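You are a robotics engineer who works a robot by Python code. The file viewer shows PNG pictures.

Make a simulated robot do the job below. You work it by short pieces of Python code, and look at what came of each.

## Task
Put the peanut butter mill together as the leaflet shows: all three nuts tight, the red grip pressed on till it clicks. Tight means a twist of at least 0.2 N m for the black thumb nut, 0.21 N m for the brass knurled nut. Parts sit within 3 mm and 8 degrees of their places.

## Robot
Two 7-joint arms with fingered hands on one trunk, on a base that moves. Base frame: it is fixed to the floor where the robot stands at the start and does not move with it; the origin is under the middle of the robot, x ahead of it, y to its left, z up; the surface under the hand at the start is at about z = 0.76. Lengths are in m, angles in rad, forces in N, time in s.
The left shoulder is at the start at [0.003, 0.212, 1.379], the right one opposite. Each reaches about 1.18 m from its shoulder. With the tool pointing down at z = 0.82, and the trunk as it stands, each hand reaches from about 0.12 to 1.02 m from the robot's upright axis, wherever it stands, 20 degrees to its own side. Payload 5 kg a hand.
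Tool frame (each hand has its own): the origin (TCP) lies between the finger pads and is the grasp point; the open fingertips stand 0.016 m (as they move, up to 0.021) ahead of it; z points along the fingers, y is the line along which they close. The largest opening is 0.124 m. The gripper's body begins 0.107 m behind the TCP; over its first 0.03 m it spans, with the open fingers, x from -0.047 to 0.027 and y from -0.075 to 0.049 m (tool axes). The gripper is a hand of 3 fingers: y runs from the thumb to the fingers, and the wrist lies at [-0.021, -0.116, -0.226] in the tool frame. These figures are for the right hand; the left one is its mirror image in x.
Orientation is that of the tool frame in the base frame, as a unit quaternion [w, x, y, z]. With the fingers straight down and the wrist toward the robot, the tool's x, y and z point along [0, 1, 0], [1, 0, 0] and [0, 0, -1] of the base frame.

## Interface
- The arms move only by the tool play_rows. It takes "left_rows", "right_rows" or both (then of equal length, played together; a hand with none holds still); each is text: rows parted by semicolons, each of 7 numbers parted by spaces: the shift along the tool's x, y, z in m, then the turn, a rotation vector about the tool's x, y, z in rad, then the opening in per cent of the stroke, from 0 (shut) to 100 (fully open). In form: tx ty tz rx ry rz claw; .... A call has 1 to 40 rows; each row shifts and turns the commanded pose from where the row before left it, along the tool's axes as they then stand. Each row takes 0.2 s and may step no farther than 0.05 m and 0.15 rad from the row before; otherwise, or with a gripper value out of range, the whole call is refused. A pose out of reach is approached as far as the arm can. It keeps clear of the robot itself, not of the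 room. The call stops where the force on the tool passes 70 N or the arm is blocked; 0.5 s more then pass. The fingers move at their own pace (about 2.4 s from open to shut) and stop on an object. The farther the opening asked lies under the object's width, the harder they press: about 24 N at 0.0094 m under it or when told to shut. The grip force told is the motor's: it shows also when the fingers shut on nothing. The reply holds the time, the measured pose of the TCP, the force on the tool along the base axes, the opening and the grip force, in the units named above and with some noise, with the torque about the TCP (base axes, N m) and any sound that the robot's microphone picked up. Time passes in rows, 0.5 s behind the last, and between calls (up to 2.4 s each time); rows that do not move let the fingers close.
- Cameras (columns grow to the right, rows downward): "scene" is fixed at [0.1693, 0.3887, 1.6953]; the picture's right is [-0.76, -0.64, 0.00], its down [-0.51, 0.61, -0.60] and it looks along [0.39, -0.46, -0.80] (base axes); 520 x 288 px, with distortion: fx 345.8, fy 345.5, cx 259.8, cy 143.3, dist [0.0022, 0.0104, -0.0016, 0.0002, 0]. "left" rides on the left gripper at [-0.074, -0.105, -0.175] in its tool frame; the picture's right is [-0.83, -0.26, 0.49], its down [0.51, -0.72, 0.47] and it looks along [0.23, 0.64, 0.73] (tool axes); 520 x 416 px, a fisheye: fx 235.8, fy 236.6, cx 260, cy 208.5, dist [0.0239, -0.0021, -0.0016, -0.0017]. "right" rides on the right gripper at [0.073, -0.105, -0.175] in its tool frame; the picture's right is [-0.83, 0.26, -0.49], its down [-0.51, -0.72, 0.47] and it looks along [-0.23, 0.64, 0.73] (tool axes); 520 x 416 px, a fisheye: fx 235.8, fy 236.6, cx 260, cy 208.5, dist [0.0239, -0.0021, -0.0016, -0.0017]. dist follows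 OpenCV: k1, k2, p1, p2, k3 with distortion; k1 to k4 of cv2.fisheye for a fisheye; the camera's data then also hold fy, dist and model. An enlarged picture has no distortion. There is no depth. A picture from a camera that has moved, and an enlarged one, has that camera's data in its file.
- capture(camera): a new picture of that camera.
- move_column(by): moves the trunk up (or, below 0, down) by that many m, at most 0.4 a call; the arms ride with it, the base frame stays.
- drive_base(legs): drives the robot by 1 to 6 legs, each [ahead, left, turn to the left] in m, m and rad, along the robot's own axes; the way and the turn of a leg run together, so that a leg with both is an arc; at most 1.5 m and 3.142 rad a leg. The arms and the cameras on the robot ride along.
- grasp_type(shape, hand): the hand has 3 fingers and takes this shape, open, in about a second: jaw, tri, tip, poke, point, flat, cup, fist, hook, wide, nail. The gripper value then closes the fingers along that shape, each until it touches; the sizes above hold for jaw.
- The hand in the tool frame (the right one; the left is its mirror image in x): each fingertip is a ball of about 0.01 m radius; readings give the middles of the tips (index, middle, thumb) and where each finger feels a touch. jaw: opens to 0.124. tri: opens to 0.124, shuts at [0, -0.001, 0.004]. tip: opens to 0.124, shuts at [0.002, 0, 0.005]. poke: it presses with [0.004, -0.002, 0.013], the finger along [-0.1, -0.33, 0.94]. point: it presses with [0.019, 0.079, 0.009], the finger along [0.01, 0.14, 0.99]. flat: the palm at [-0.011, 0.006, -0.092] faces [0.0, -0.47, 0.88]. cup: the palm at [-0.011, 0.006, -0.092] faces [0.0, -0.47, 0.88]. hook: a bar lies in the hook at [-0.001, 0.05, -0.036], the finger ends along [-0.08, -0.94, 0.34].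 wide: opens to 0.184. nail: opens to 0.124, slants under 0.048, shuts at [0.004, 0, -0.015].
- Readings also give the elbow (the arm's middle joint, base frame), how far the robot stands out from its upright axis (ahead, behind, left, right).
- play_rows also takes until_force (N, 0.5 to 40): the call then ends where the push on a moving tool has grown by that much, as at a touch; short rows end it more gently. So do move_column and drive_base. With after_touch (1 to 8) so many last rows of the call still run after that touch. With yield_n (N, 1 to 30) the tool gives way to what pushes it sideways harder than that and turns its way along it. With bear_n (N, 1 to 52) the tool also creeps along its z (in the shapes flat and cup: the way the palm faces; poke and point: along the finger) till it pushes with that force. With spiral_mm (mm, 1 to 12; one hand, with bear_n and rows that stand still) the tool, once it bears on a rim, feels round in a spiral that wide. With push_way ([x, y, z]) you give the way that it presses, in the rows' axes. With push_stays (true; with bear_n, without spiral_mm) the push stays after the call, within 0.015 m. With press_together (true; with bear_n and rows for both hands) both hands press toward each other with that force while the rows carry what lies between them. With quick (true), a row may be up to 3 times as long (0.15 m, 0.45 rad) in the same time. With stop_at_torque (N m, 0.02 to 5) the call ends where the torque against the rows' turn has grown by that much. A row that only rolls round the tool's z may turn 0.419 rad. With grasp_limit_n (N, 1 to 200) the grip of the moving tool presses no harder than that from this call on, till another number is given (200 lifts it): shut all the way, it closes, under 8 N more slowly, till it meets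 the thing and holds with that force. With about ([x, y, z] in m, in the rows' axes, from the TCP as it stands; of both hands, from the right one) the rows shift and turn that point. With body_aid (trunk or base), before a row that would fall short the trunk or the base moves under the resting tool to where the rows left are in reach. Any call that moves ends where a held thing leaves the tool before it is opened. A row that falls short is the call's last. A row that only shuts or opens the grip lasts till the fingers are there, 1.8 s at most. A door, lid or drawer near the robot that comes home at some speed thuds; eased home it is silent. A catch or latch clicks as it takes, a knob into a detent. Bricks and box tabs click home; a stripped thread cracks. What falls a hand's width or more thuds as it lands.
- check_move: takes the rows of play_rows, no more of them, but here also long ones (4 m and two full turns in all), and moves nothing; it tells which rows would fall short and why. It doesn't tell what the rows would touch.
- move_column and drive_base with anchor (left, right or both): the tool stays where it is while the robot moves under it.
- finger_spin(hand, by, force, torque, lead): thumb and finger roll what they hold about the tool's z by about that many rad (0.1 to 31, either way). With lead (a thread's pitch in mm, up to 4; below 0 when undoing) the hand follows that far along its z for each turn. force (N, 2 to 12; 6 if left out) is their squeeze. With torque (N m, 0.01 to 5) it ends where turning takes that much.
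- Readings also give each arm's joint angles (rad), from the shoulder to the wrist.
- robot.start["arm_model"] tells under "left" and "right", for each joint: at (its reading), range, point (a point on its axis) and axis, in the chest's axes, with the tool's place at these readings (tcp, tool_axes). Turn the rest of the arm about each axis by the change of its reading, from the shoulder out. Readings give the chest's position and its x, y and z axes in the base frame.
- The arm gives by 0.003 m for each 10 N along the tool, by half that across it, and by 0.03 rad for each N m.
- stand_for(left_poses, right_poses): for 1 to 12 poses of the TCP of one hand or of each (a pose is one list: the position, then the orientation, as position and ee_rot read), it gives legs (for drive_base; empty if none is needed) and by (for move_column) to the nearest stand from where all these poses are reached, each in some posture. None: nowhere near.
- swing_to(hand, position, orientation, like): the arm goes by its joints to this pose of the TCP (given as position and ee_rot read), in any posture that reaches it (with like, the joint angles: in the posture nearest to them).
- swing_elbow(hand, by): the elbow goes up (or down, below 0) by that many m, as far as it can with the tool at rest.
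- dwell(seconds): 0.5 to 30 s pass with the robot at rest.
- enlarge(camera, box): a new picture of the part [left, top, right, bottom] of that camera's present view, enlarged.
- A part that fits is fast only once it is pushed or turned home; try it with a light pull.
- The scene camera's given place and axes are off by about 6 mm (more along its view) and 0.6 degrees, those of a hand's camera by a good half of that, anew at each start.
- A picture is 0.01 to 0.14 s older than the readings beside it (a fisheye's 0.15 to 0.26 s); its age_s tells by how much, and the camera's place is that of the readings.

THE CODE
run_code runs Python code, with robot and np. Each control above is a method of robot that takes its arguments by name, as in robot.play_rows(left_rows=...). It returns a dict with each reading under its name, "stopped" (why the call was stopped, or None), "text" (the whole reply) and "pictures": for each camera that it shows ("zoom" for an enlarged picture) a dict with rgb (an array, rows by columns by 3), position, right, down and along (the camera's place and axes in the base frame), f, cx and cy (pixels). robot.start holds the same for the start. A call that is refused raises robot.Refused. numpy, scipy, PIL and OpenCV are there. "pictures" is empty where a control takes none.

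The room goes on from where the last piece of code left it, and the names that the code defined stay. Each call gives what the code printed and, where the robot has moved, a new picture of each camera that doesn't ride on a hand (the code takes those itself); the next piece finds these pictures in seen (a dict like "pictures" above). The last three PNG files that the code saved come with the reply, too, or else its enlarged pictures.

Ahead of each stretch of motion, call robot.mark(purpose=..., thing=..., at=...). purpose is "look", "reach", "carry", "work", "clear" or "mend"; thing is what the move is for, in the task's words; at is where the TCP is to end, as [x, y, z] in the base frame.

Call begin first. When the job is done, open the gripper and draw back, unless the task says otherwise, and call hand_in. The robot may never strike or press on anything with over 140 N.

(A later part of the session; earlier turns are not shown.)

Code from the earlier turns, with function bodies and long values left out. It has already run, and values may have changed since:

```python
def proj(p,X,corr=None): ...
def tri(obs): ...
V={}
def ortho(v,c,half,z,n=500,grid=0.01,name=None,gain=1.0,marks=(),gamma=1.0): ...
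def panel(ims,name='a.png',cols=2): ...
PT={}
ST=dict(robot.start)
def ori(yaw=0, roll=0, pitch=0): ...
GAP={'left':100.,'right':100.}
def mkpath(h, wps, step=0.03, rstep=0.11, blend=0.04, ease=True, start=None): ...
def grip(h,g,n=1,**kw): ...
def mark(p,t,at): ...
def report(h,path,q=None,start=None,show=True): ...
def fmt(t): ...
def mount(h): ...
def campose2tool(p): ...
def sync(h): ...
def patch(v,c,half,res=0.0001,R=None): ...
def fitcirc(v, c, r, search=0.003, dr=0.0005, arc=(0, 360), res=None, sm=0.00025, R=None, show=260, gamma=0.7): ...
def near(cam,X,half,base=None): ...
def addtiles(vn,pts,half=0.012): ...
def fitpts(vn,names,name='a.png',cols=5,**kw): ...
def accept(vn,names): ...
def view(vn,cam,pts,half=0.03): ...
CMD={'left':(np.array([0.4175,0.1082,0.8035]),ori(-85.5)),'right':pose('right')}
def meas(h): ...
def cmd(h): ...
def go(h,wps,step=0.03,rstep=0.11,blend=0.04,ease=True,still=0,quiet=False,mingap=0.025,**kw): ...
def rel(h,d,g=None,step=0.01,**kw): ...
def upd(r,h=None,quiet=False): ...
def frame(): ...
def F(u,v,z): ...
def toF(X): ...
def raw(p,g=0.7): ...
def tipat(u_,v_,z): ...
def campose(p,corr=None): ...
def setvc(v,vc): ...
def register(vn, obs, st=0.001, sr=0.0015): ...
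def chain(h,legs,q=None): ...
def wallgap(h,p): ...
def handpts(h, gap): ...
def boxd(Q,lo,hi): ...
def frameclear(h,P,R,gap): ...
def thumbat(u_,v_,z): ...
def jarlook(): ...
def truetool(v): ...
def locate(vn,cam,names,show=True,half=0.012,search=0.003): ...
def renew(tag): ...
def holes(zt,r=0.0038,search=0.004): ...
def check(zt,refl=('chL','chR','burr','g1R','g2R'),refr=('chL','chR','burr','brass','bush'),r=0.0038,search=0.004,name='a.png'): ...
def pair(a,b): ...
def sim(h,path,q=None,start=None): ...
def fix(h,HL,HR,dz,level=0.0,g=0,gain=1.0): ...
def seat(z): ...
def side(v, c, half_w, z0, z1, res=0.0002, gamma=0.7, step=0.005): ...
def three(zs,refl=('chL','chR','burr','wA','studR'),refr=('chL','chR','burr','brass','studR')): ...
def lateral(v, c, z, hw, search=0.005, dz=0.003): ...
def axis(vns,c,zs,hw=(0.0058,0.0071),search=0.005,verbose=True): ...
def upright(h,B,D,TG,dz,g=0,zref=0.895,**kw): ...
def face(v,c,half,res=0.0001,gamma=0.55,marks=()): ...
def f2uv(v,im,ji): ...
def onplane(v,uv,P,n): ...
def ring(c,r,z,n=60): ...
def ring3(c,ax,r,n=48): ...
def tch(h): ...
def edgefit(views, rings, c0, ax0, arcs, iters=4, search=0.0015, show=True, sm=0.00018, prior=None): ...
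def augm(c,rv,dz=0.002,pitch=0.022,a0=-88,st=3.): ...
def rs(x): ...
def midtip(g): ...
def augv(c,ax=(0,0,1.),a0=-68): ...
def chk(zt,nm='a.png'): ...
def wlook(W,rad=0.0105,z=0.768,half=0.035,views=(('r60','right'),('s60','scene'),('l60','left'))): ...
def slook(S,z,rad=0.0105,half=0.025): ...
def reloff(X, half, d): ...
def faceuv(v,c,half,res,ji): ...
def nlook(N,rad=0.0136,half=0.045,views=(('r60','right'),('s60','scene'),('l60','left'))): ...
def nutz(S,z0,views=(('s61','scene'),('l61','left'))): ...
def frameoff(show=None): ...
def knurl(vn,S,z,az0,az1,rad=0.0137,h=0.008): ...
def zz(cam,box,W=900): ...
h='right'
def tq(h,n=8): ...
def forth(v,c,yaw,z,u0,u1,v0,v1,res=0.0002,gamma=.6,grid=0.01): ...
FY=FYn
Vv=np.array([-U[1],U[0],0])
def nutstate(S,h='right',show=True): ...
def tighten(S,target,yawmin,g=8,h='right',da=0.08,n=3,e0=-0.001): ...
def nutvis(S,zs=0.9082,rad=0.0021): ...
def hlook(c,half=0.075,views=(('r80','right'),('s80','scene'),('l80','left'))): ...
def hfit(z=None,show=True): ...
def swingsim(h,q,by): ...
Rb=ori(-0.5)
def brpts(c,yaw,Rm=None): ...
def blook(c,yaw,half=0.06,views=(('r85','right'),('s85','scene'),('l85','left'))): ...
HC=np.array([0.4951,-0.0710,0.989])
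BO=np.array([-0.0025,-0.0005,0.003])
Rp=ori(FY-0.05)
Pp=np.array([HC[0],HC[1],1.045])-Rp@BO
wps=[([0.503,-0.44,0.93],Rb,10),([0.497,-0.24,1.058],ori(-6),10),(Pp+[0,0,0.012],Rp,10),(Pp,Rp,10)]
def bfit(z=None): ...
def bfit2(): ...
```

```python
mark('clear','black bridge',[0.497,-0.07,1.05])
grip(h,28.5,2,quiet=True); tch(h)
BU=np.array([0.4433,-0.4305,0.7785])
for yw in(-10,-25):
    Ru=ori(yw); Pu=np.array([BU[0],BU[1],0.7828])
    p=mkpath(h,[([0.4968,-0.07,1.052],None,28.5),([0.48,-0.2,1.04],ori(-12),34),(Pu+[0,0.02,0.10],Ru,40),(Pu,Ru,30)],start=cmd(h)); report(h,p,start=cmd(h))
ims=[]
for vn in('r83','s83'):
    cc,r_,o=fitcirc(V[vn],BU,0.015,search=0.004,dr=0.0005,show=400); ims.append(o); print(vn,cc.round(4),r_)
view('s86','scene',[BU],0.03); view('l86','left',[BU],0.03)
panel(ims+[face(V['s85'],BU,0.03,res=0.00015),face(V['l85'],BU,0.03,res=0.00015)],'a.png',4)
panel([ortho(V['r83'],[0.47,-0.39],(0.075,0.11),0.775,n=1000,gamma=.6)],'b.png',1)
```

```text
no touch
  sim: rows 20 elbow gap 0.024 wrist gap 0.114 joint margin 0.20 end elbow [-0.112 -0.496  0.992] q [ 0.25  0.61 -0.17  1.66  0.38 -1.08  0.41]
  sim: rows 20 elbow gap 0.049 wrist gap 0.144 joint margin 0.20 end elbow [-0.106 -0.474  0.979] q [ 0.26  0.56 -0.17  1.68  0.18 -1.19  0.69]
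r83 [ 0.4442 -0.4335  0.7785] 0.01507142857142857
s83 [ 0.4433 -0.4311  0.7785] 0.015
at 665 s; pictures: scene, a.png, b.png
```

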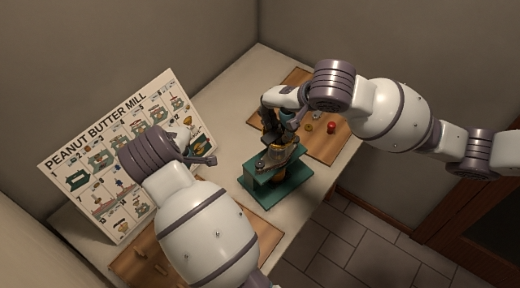

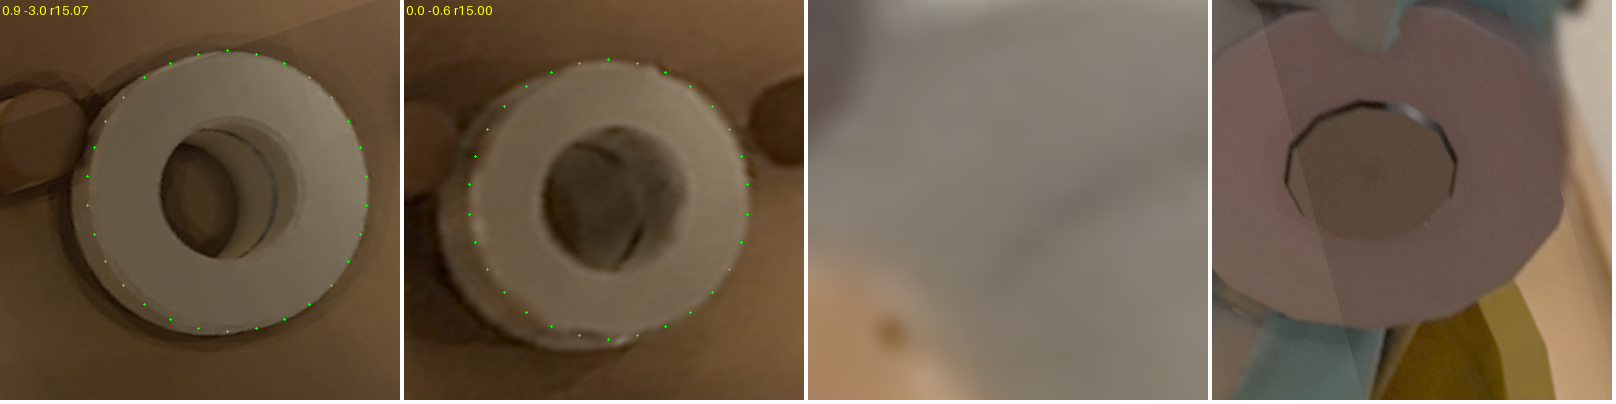

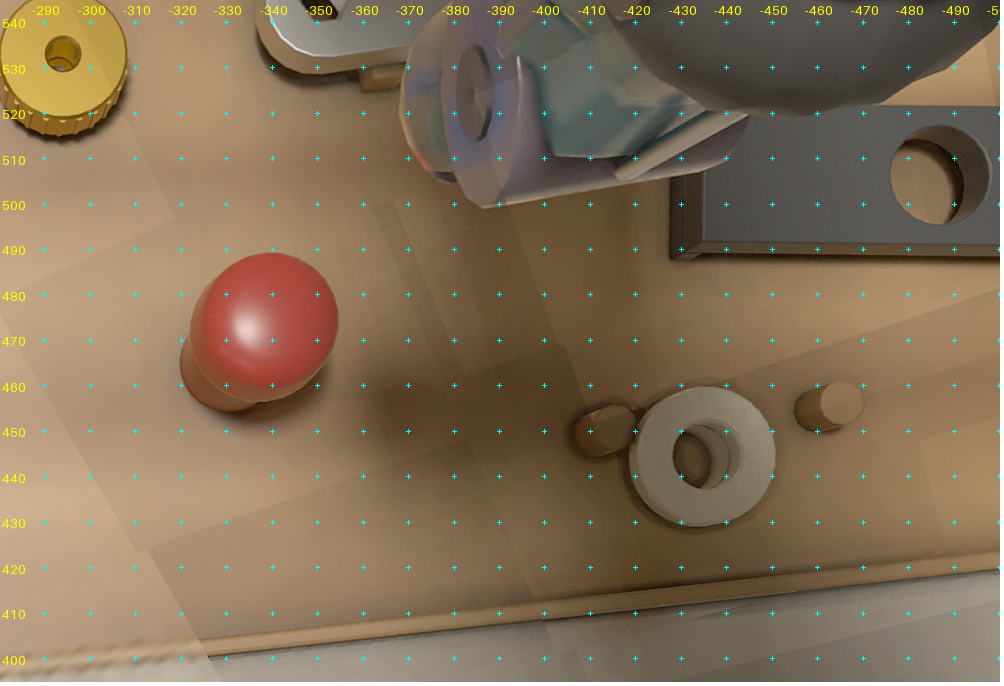

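```python
BU=np.array([0.4433,-0.4311,0.7785]); CMD[h]=(cmd(h)[0],ori(-9.55))
Ru=ori(-38); Pu=np.array([BU[0],BU[1],0.783])-Ru@np.array([0.001,-0.0012,0])
mark('reach','cream bush',Pu)
wps=[(cmd(h)[0]+[0,0,0.056],None,28.5),([0.48,-0.2,1.04],ori(-16),34),(Pu+[0,0.025,0.13],Ru,50),(Pu+[0,0,0.06],Ru,70)]
go(h,wps,step=[0.015,0.035,0.035,0.025],blend=[0.015,0.04,0.03],quiet=True)
upd(robot.grasp_type(shape='tip',hand='right'),h,quiet=True); GAP[h]=100
go(h,[(Pu+[0,0,0.03],Ru,32)],step=0.006,still=4)
nlook(BU,rad=0.015)
view('s87','scene',[HC+[0,0,.01]],0.06); view('l87','left',[HC+[0,0,.01]],0.06); addtiles('s87',[HC+[0,0,.018]],0.02); addtiles('l87',[HC+[0,0,.018]],0.02)
mk=[brpts(np.r_[HC[:2],0.997],FY),ring(HC,.0107,.997),ring(HC,.045,HC[2],100)]
panel([face(V[k],HC+[0,0,.008],0.06,res=0.00014,marks=mk) for k in('s87','l87')],'b.png',2)
```

```text
t=673.4 right [ 0.4442 -0.4326  0.813 ] rot [  0.2  -0.1 -38. ] F [0.8, -0.7, 0.2] T [0.0, 0.01, 0.0] gap 0.04 grip 0.1 elb [-0.093 -0.457  0.974] wall 0.074
   stopped: None {'right_mean force': [-0.21, -0.09, -0.21]}
   meas-cmd mm [ 0.6  0.  -0. ] deg [ 0.2  -0.16 -0.05]
in tool (read) [ 0.5 -1.6 34.5] (cmd) [ 1.  -1.2 34.5] [[0.0004, 0.0289, 0.0049], [-0.0129, -0.0054, -0.0568], [0.0001, -0.0314, 0.0035]]
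at 673 s; pictures: scene, a.png, b.png
```

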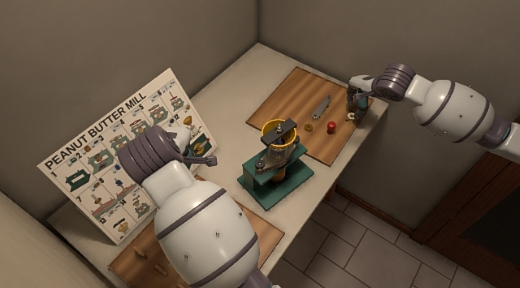

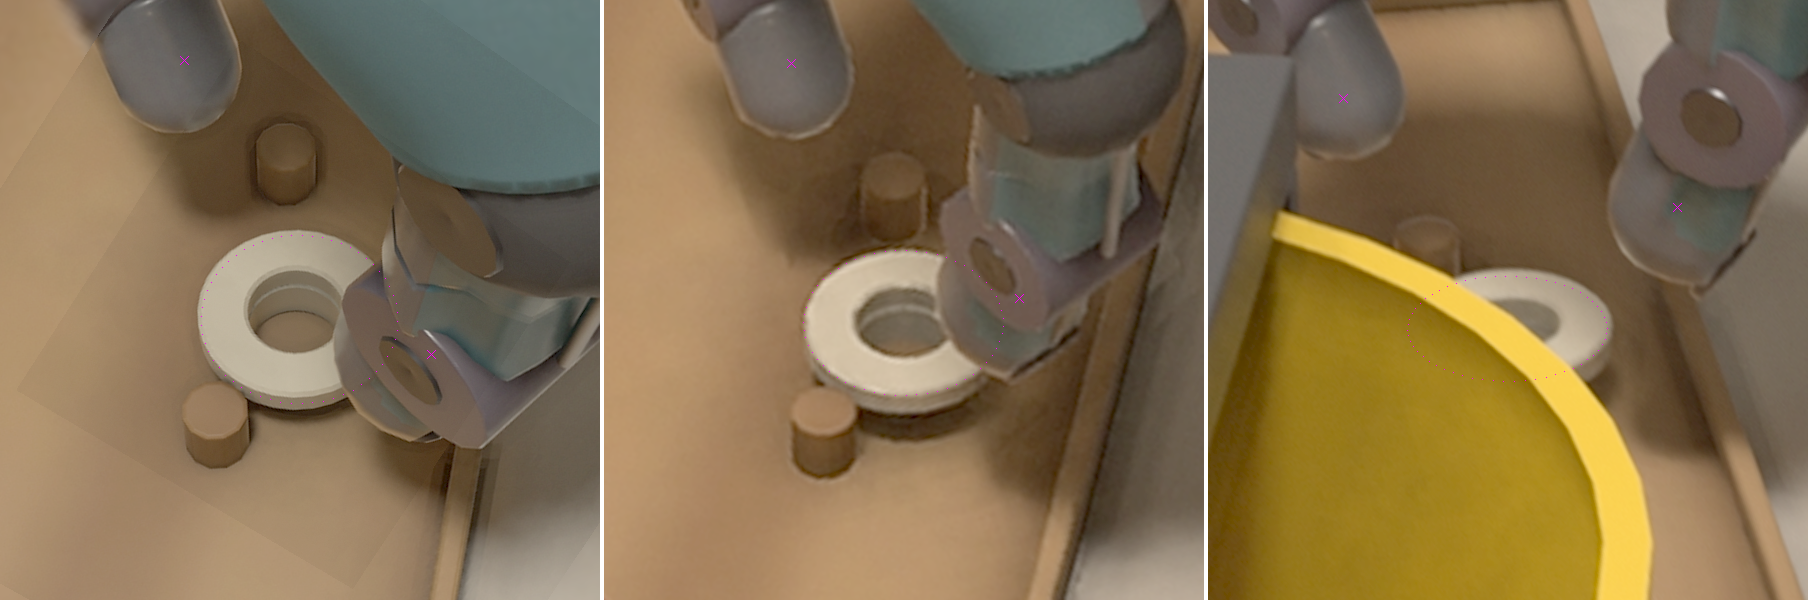

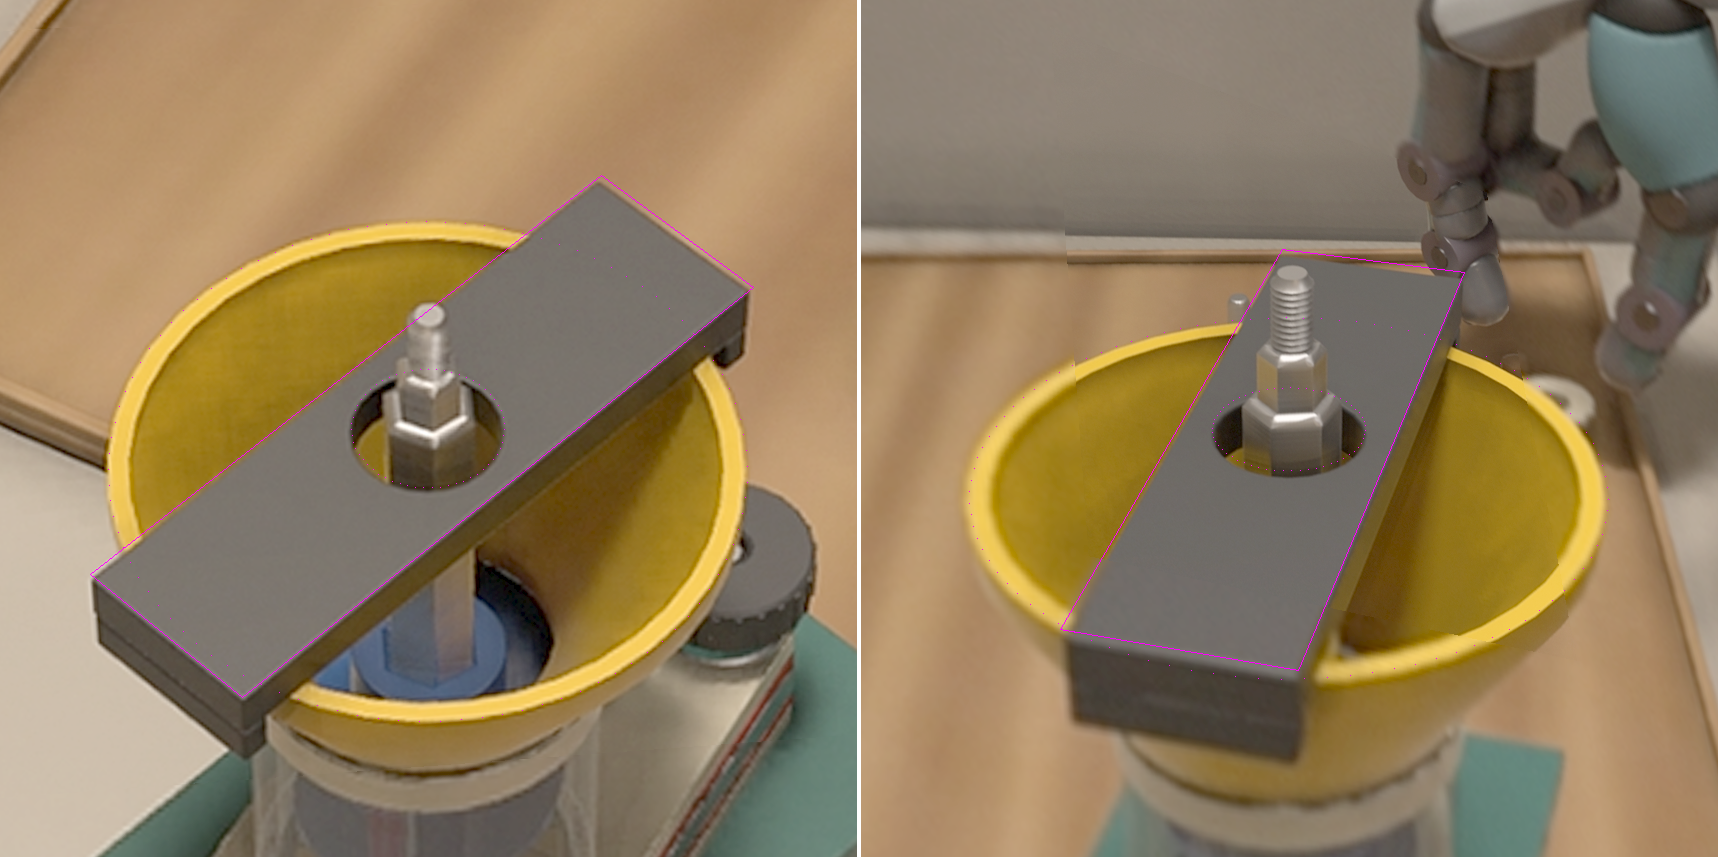

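```python
go(h,[(Pu+[-0.0003,0.0003,0.012],Ru,29),(Pu+[-0.0003,0.0003,0],Ru,29)],step=[0.008,0.004],blend=0.0,still=2,until_force=3); tch(h)
nlook(BU,rad=0.015,half=0.04)
```

```text
t=675.9 right [ 0.4439 -0.4321  0.7816] rot [  0.1  -0.1 -38. ] F [0.0, -0.7, 0.7] T [0.01, 0.01, 0.01] gap 0.0361 grip 0.1 elb [-0.096 -0.453  0.967] wall 0.079
   stopped: None {'right_mean force': [-0.16, -0.11, 0.62]}
   meas-cmd mm [ 0.6  0.2 -1.4] deg [ 0.05 -0.1  -0.05]
no touch
in tool (read) [ 0.4 -1.1  3.1] (cmd) [ 0.9 -0.8  4.5] [[0.0004, 0.0289, 0.0049], [-0.0129, -0.0054, -0.0568], [0.0004, -0.029, 0.004]]
at 676 s; pictures: scene, a.png
```

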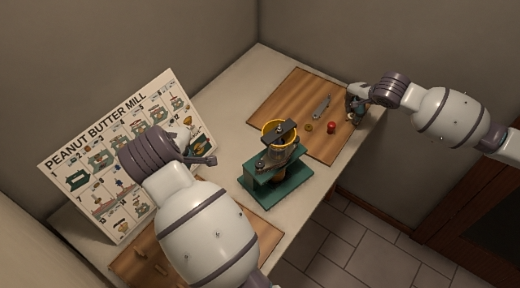

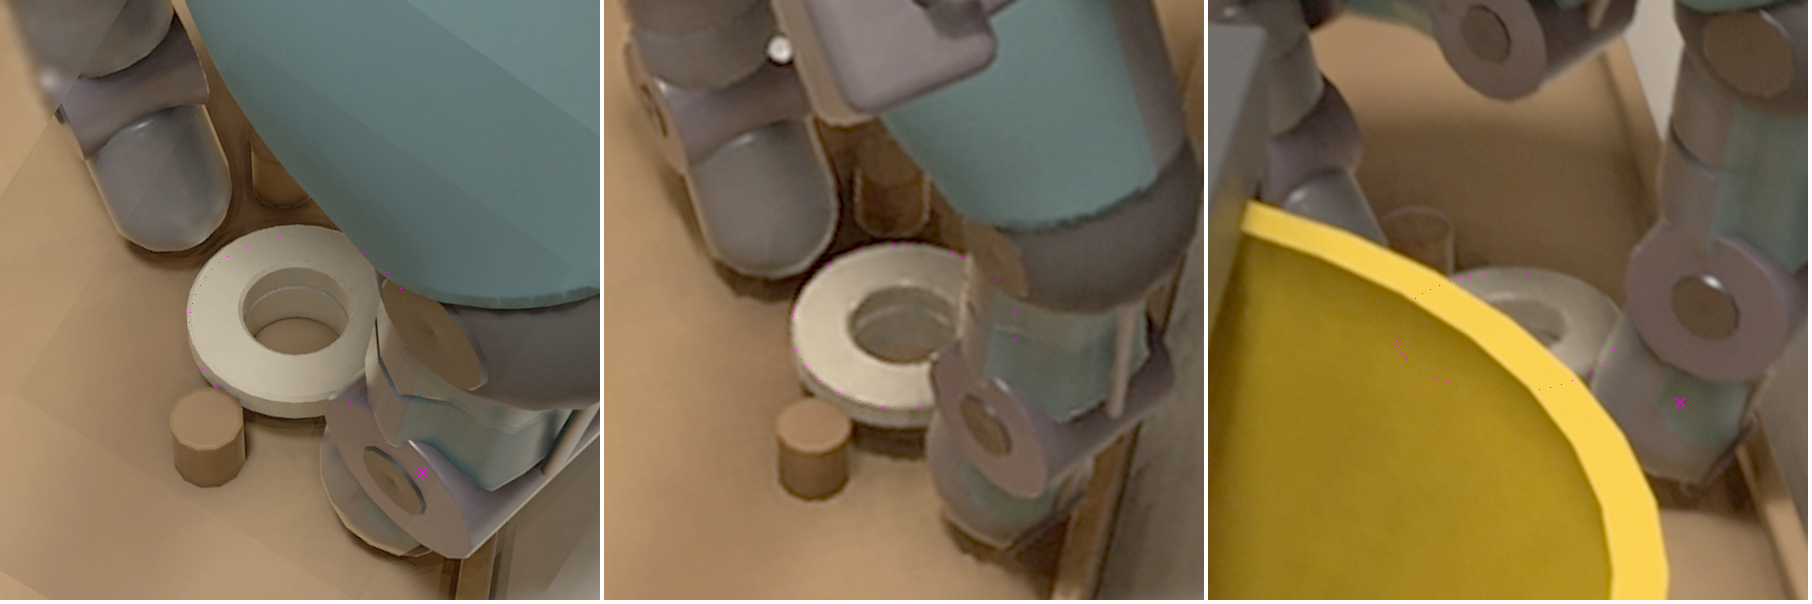

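```python
grip(h,14,2,grasp_limit_n=4); tch(h); Pg=meas(h)[0].copy()
mark('carry','cream bush',[HC[0],HC[1],1.005])
if ST.get('right_touch') and ST['right_touch'][0] and ST['right_touch'][2]:
    rel(h,[0,0,0.035],step=0.008,still=2); tch(h)
B1=BU+(meas(h)[0]-Pg); nlook(B1,rad=0.015,half=0.035)
```

```text
t=677.4 right [ 0.4439 -0.4323  0.7817] rot [  0.2   0.1 -38.2] F [0.0, -1.1, 1.1] T [-0.01, 0.04, -0.05] gap 0.0245 grip 3.9 elb [-0.096 -0.453  0.967] wall 0.079
   stopped: None {'right_mean force': [0.12, -0.11, 0.62], 'right_touch': [[0.0015, 0.0149, 0.0072], None, [-0.0005, -0.0145, 0.004]]}
tips [[0.0018, 0.0211, 0.0046], [-0.0131, -0.0048, -0.0649], [-0.0006, -0.0236, 0.0034]] rel [[-0.3, -6.2, 2.6], None, [0.1, 9.1, 0.6]]
t=679.1 right [ 0.4437 -0.4316  0.8176] rot [  0.2   0.1 -38.2] F [0.2, -0.4, 0.4] T [0.0, 0.0, -0.01] gap 0.0246 grip 4.2 elb [-0.091 -0.457  0.971] wall 0.075
   stopped: None {'right_mean force': [-0.02, 0.18, 0.41], 'right_touch': [[-0.0001, 0.014, 0.0056], None, [-0.0009, -0.0156, 0.0036]]}
   meas-cmd mm [ 0.4  0.7 -0.4] deg [ 0.26 -0.   -0.15]
tips [[0.0018, 0.0211, 0.0046], [-0.0135, -0.0049, -0.0658], [-0.0006, -0.0236, 0.0034]] rel [[-1.9, -7.1, 1.0], None, [-0.3, 8.0, 0.2]]
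in tool (read) [ 0.6 -1.2  3.2] (cmd) [ 1.4 -1.4  3.6] [[0.0018, 0.0211, 0.0046], [-0.0135, -0.0049, -0.0658], [-0.0006, -0.0236, 0.0034]]
at 679 s; pictures: scene, a.png
```

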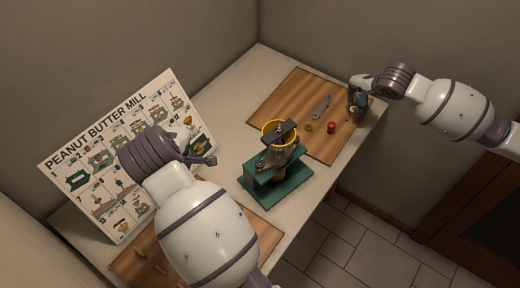

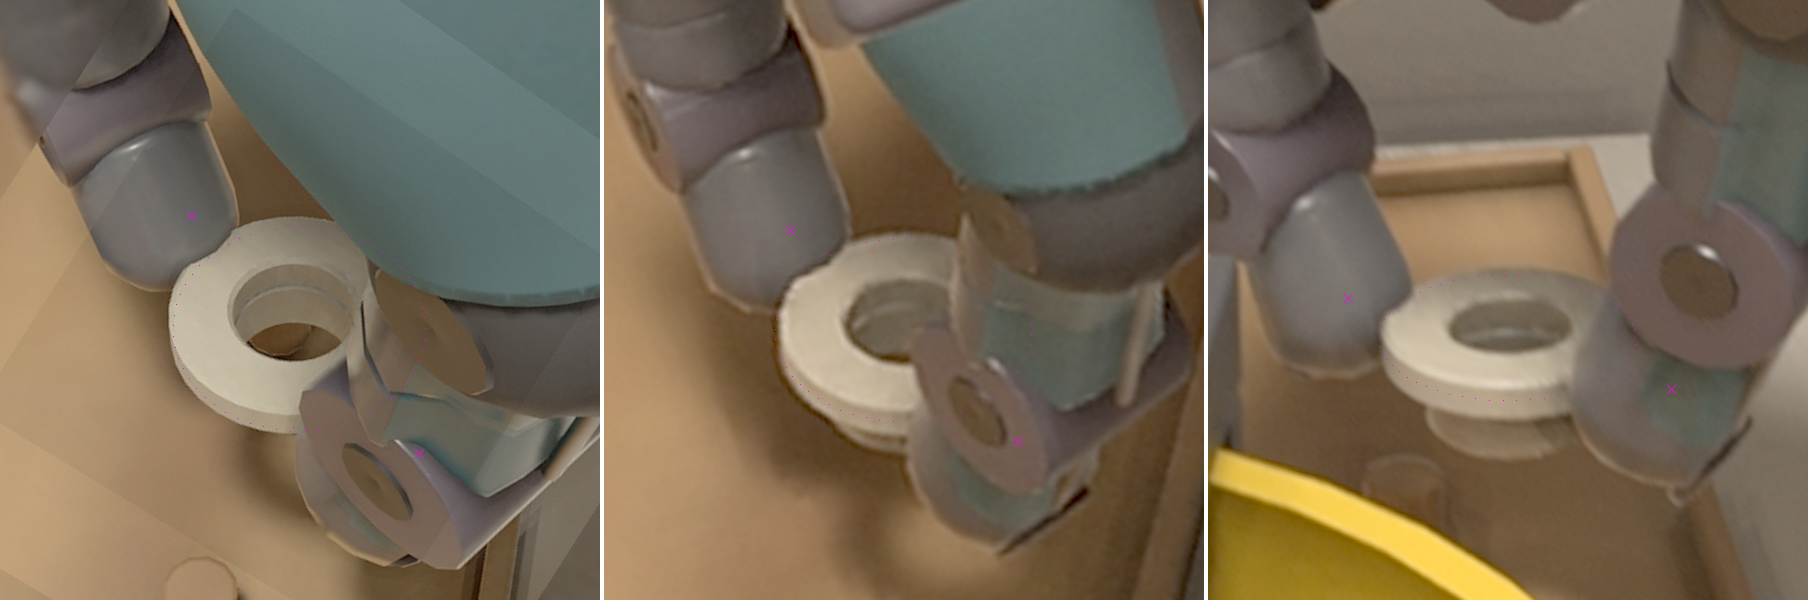

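```python
SH=np.array([0.4948,-0.0709,1.0222]); UO=np.array([0.0007,-0.001,0.003])
Rp=ori(FY); Pp=np.array([SH[0],SH[1],1.045])-Rp@UO; Pp[2]=1.046
wps=[([0.452,-0.40,0.93],Ru,14),([0.485,-0.22,1.06],ori(-20),14),(Pp+[0,0,0.013],Rp,14),(Pp,Rp,14)]
go(h,wps,step=[0.028,0.032,0.022,0.008],blend=[0.04,0.04,0.006],still=3); tch(h)
def ufit():
    Pm,Rm=meas(h); c=Pm+Rm@UO
    for vn,cam in(('r88','right'),('s88','scene'),('l88','left')):
        view(vn,cam,[c-[0,0,.015]],0.04); addtiles(vn,[c,c-[0,0,.02]],0.018)
    arcs={('s88',0):[(30,150),(230,300)],('l88',0):[(50,130),(230,310)],('r88',0):[(30,130)],('s88',1):[(0,360)],('l88',1):[(0,360)],('r88',1):[(0,150)]}
    c2,ax,e,_=edgefit(['r88','s88','l88'],[(0,0.0148),(0,0.0076)],c,[0,0,1],arcs,search=0.0015,show=False)
    b=c2-ax*0.012
    print('flange',c2.round(4),'tilt',np.degrees(ax[:2]).round(1),'err',round(e,3),'top-axis',((c2-SH)*1000).round(1),'bottom-axis',((b-SH)*1000).round(1))
    panel([face(V[k],np.r_[SH[:2],c[2]-0.012],0.035,res=0.035/300,marks=[ring3(c2,ax,.0148,100),ring3(c2,ax,.0076,60),ring3(b,ax,.01,60),ring(SH,.002,SH[2]),ring(SH,.0107,.9965)]) for k in('r88','s88','l88')],'a.png',3)
    return c2,ax
ufit()
```

```text
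t=684.0 right [ 0.4963 -0.0714  1.0466] rot [ 0.2 -0.2 -9.7] F [0.2, 0.1, 0.2] T [-0.01, -0.01, -0.04] gap 0.0246 grip 4.0 elb [ 0.105 -0.316  1.016] wall 0.220
   stopped: None {'right_mean force': [-0.25, -0.1, -0.42], 'right_touch': [[0.0006, 0.014, 0.005], None, [-0.0001, -0.0155, 0.0041]]}
   meas-cmd mm [0.6 0.4 0.6] deg [ 0.22 -0.26 -0.23]
tips [[0.0018, 0.0211, 0.0046], [-0.0135, -0.0049, -0.0658], [-0.0006, -0.0236, 0.0034]] rel [[-1.2, -7.1, 0.4], None, [0.5, 8.1, 0.7]]
flange [ 0.4965 -0.0731  1.0424] tilt [-0.9 -0.8] err 0.139 top-axis [ 1.7 -2.2 20.2] bottom-axis [ 1.9 -2.   8.2]
at 684 s; pictures: scene, a.png
```

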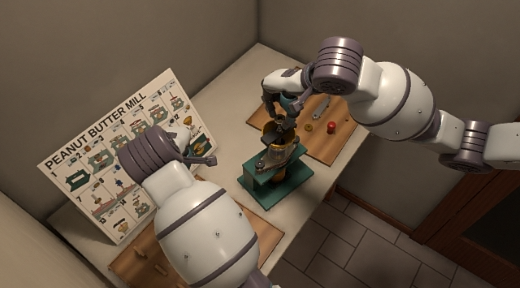

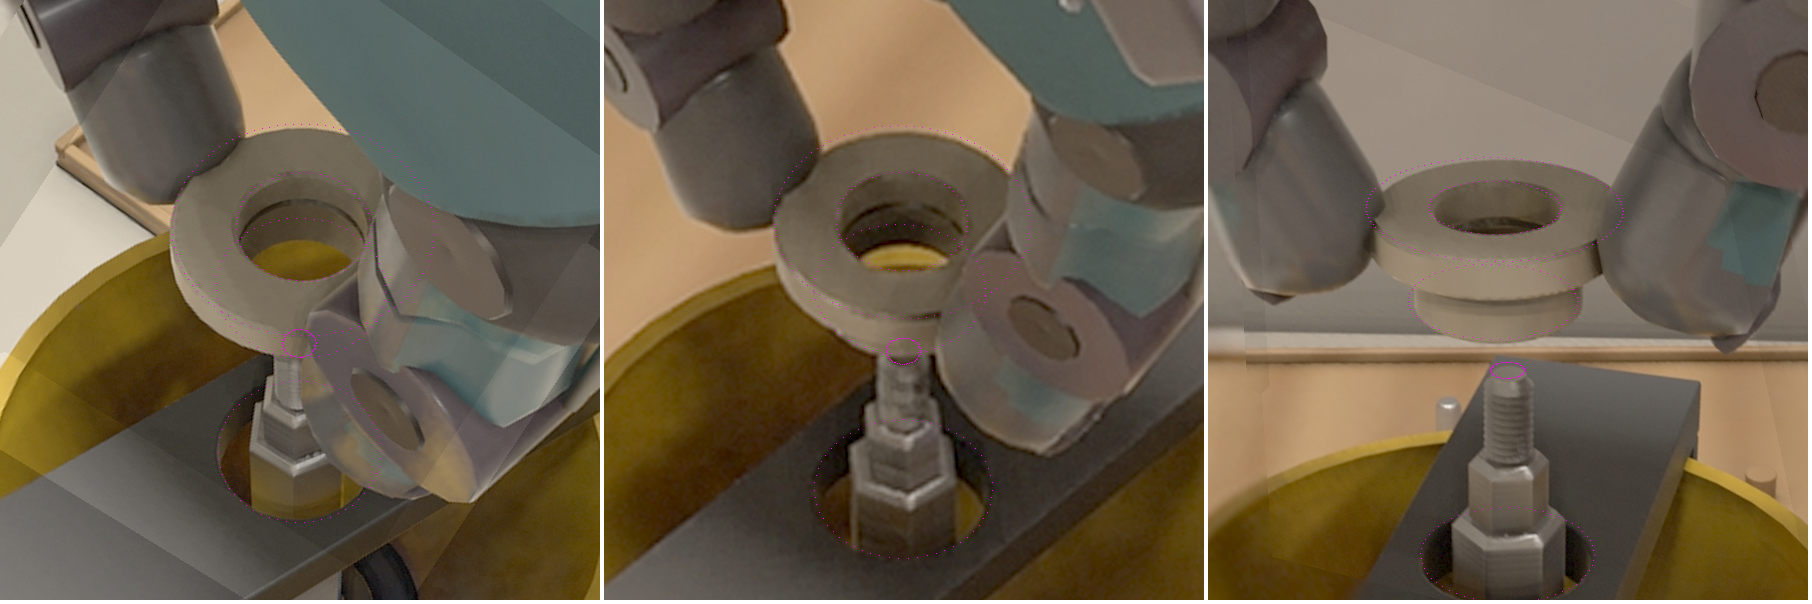

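```python
P,R=cmd(h)
go(h,[(P+[-0.0015,0.0017,-0.006],R,14),(P+[-0.0015,0.0017,-0.025],R,14)],step=0.004,blend=0.002,still=3,until_force=2.5); tch(h)
ufit()
```

```text
t=686.4 right [ 0.4948 -0.0702  1.022 ] rot [ 0.   0.  -9.7] F [0.7, 0.3, -0.6] T [-0.01, 0.0, 0.02] gap 0.0249 grip 3.3 elb [ 0.095 -0.314  1.006] wall 0.221
   stopped: None {'right_mean force': [0.02, 0.13, -0.27], 'right_touch': [[-0.0007, 0.0146, 0.0051], None, [-0.0003, -0.0149, 0.0035]]}
   meas-cmd mm [ 0.6 -0.1  1. ] deg [ 0.    0.   -0.23]
tips [[0.0018, 0.0211, 0.0046], [-0.0132, -0.0052, -0.0656], [0.0006, -0.024, 0.0029]] rel [[-2.5, -6.5, 0.5], None, [-0.9, 9.1, 0.6]]
flange [ 0.4947 -0.0716  1.0177] tilt [1.2 1.3] err 0.118 top-axis [-0.1 -0.7 -4.5] bottom-axis [ -0.3  -0.9 -16.5]
at 686 s; pictures: scene, a.png
```

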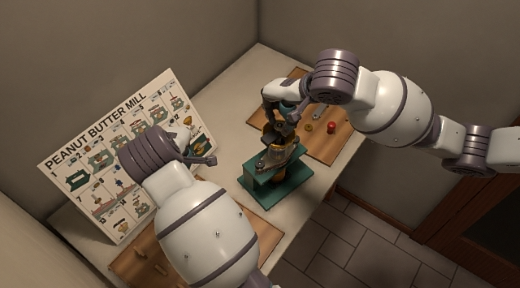

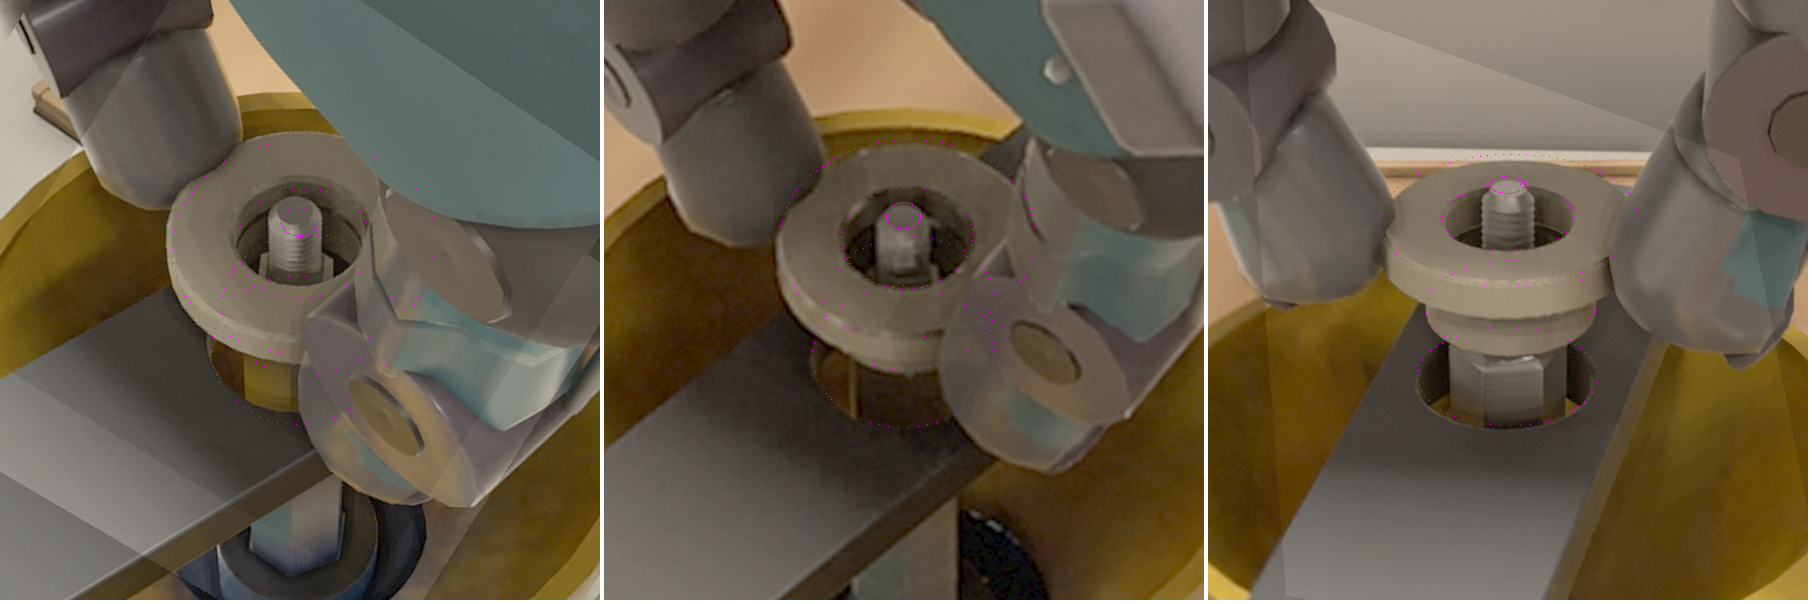

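```python
P,R=cmd(h)
go(h,[(P+[0.0004,0.0007,-0.002],R,14),(P+[0.0004,0.0007,-0.0175],R,14)],step=0.0012,blend=0.0,ease=False,until_force=2.2); tch(h)
ufit()
```

```text
t=689.9 right [ 0.495  -0.0692  1.004 ] rot [ 0.2  0.  -9.7] F [0.4, -0.5, 1.2] T [0.0, -0.03, -0.01] gap 0.0252 grip 3.2 elb [ 0.086 -0.313  1.002] wall 0.220
   stopped: None {'right_touch': [[0.0002, 0.0146, 0.0066], None, [0.0001, -0.0144, 0.004]]}
   meas-cmd mm [0.4 0.2 0.5] deg [ 0.16 -0.01 -0.23]
tips [[0.0018, 0.0211, 0.0046], [-0.0132, -0.0052, -0.0656], [0.0006, -0.024, 0.0029]] rel [[-1.6, -6.5, 2.0], None, [-0.5, 9.6, 1.1]]
flange [ 0.4941 -0.0701  0.9997] tilt [-4.   5.4] err 0.121 top-axis [ -0.7   0.8 -22.5] bottom-axis [  0.1  -0.3 -34.5]
at 690 s; pictures: scene, a.png
```

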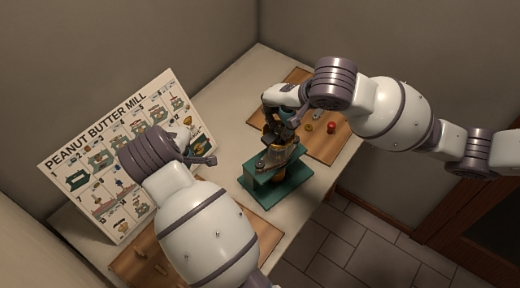

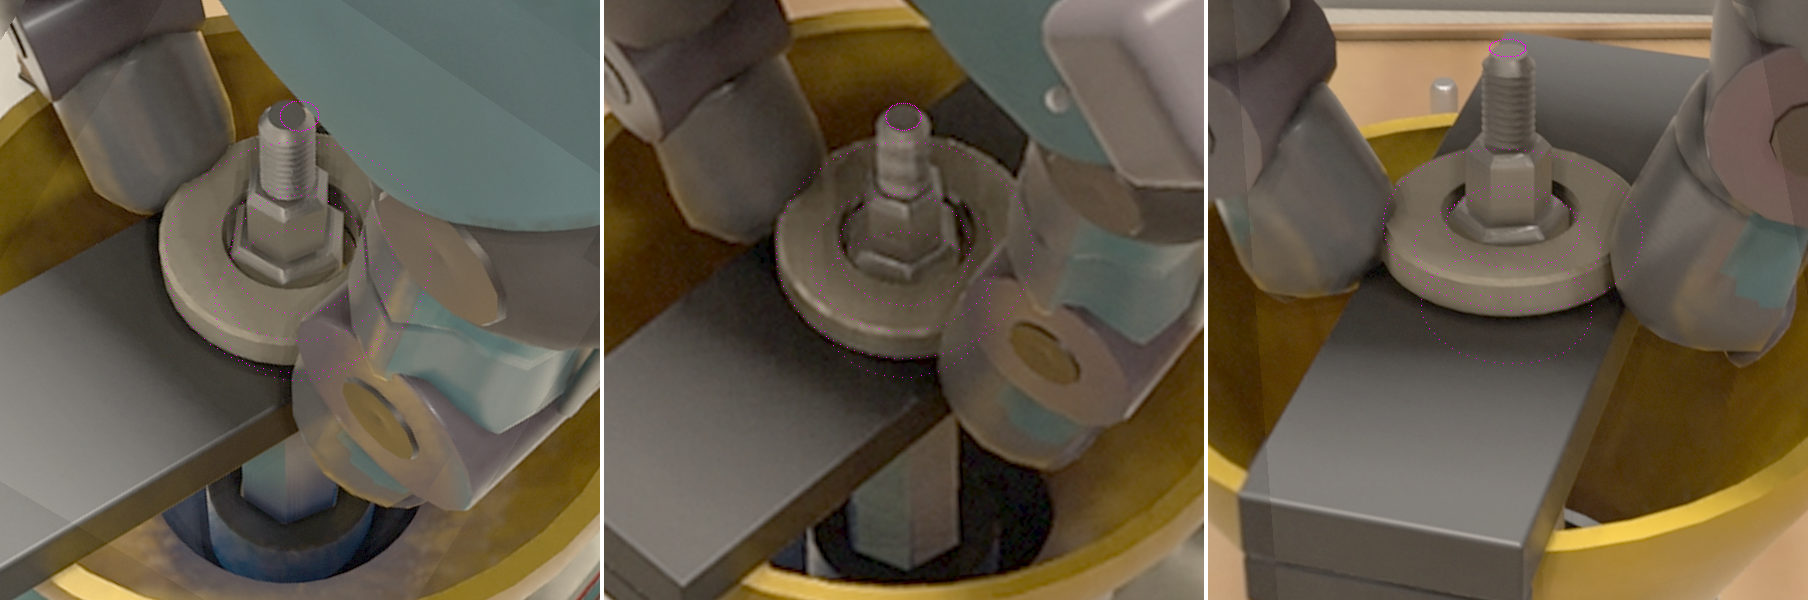

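```python
mark('clear','cream bush',[0.495,-0.07,1.05])
grip(h,29,2,quiet=True); tch(h)
CH=np.array(PT['crHex']); CP=np.array(PT['crPin']); dv=(CP-CH)*[1,1,0]; Lc=np.linalg.norm(dv); dv/=Lc; cy=np.degrees(np.arctan2(dv[0],-dv[1])); print(Lc,cy)
Rc=ori(cy); Pc=CH+0.054*dv; Pc[2]=0.7868
CMD[h]=(cmd(h)[0],ori(-9.65))
wps=[(cmd(h)[0]+[0,0,0.05],None,29),([0.51,-0.19,1.04],ori(-5),40),([0.535,-0.33,0.93],ori(3),60)]
p=mkpath(h,wps+[(Pc+[0,0,0.07],Rc,60),(Pc,Rc,30)],start=cmd(h)); report(h,p,start=cmd(h))
p=mkpath(h,wps,start=cmd(h)); report(h,p,start=cmd(h))
```

```text
no touch
0.09990722736193795 6.369310360384839
  sim: rows 19 elbow gap 0.043 wrist gap 0.105 joint margin 0.22 end elbow [-0.008 -0.469  1.011] q [ 0.51  0.56 -0.28  1.37  0.6  -1.    0.02]
  sim: rows 13 elbow gap 0.057 wrist gap 0.183 joint margin 0.21 end elbow [ 0.013 -0.468  1.022] q [ 0.57  0.55 -0.28  1.67  0.5  -1.32  0.25]
at 692 s; pictures: scene
```

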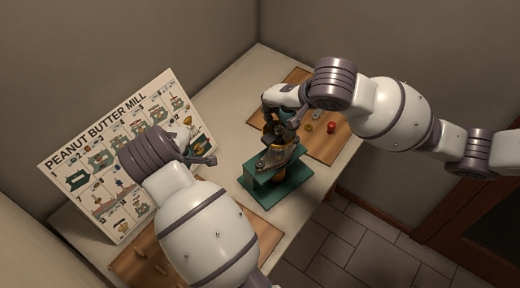

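```python
mark('reach','crank',Pc)
go(h,wps+[(Pc+[0,0,0.055],Rc,70)],step=[0.015,0.035,0.035,0.025],blend=[0.015,0.04,0.04],quiet=True)
upd(robot.grasp_type(shape='jaw',hand='right'),h); GAP[h]=100
print((meas(h)[0]-cmd(h)[0]).round(4))
view('s89','scene',[HC+[0,0,.01]],0.06); view('l89','left',[HC+[0,0,.01]],0.06); addtiles('s89',[HC+[0,0,.02]],0.014); addtiles('l89',[HC+[0,0,.02]],0.014)
def hexp(c,af,yaw,z):
    a=np.radians(yaw+30+60*np.arange(7)); r=af/np.sqrt(3); return np.stack([c[0]+r*np.cos(a),c[1]+r*np.sin(a),np.full(7,z)],1)
mk=[hexp(SH,.008,-17,1.011),hexp(SH,.008,-17,1.002),hexp(SH,.012,-17,1.001)]
panel([face(V[k],SH-[0,0,.014],0.02,res=0.00005,gamma=.8,marks=mk) for k in('s89','l89')],'a.png',2)
view('r89','right',[Pc],0.07); addtiles('r89',[CH,CP,Pc],0.02); addtiles('s89',[CH,CP,Pc],0.02)
panel([ortho(V[k],Pc+[0,0.003,0],(0.03,0.075),0.7848,n=900,gamma=.6) for k in('r89','s89')],'b.png',2)
panel([ortho(V[k],CH,0.016,0.7848,n=600,gamma=.6,marks=[hexp(CH,.01,cy,.7848)]) for k in('r89','s89')]+[face(V['r89'],CH-[0,0.01,.004],0.025,res=0.025/300)],'c.png',3)
```

```text
t=696.8 right [ 0.5487 -0.3991  0.8427] rot [0.1 0.1 6.5] F [-0.2, 0.2, 1.0] T [0.0, -0.01, 0.02] gap 0.1122 grip 0.1 elb [-0.001 -0.481  1.025] wall 0.045
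[0.0029 0.0012 0.0009]
at 706 s; pictures: scene, a.png, b.png, c.png
```

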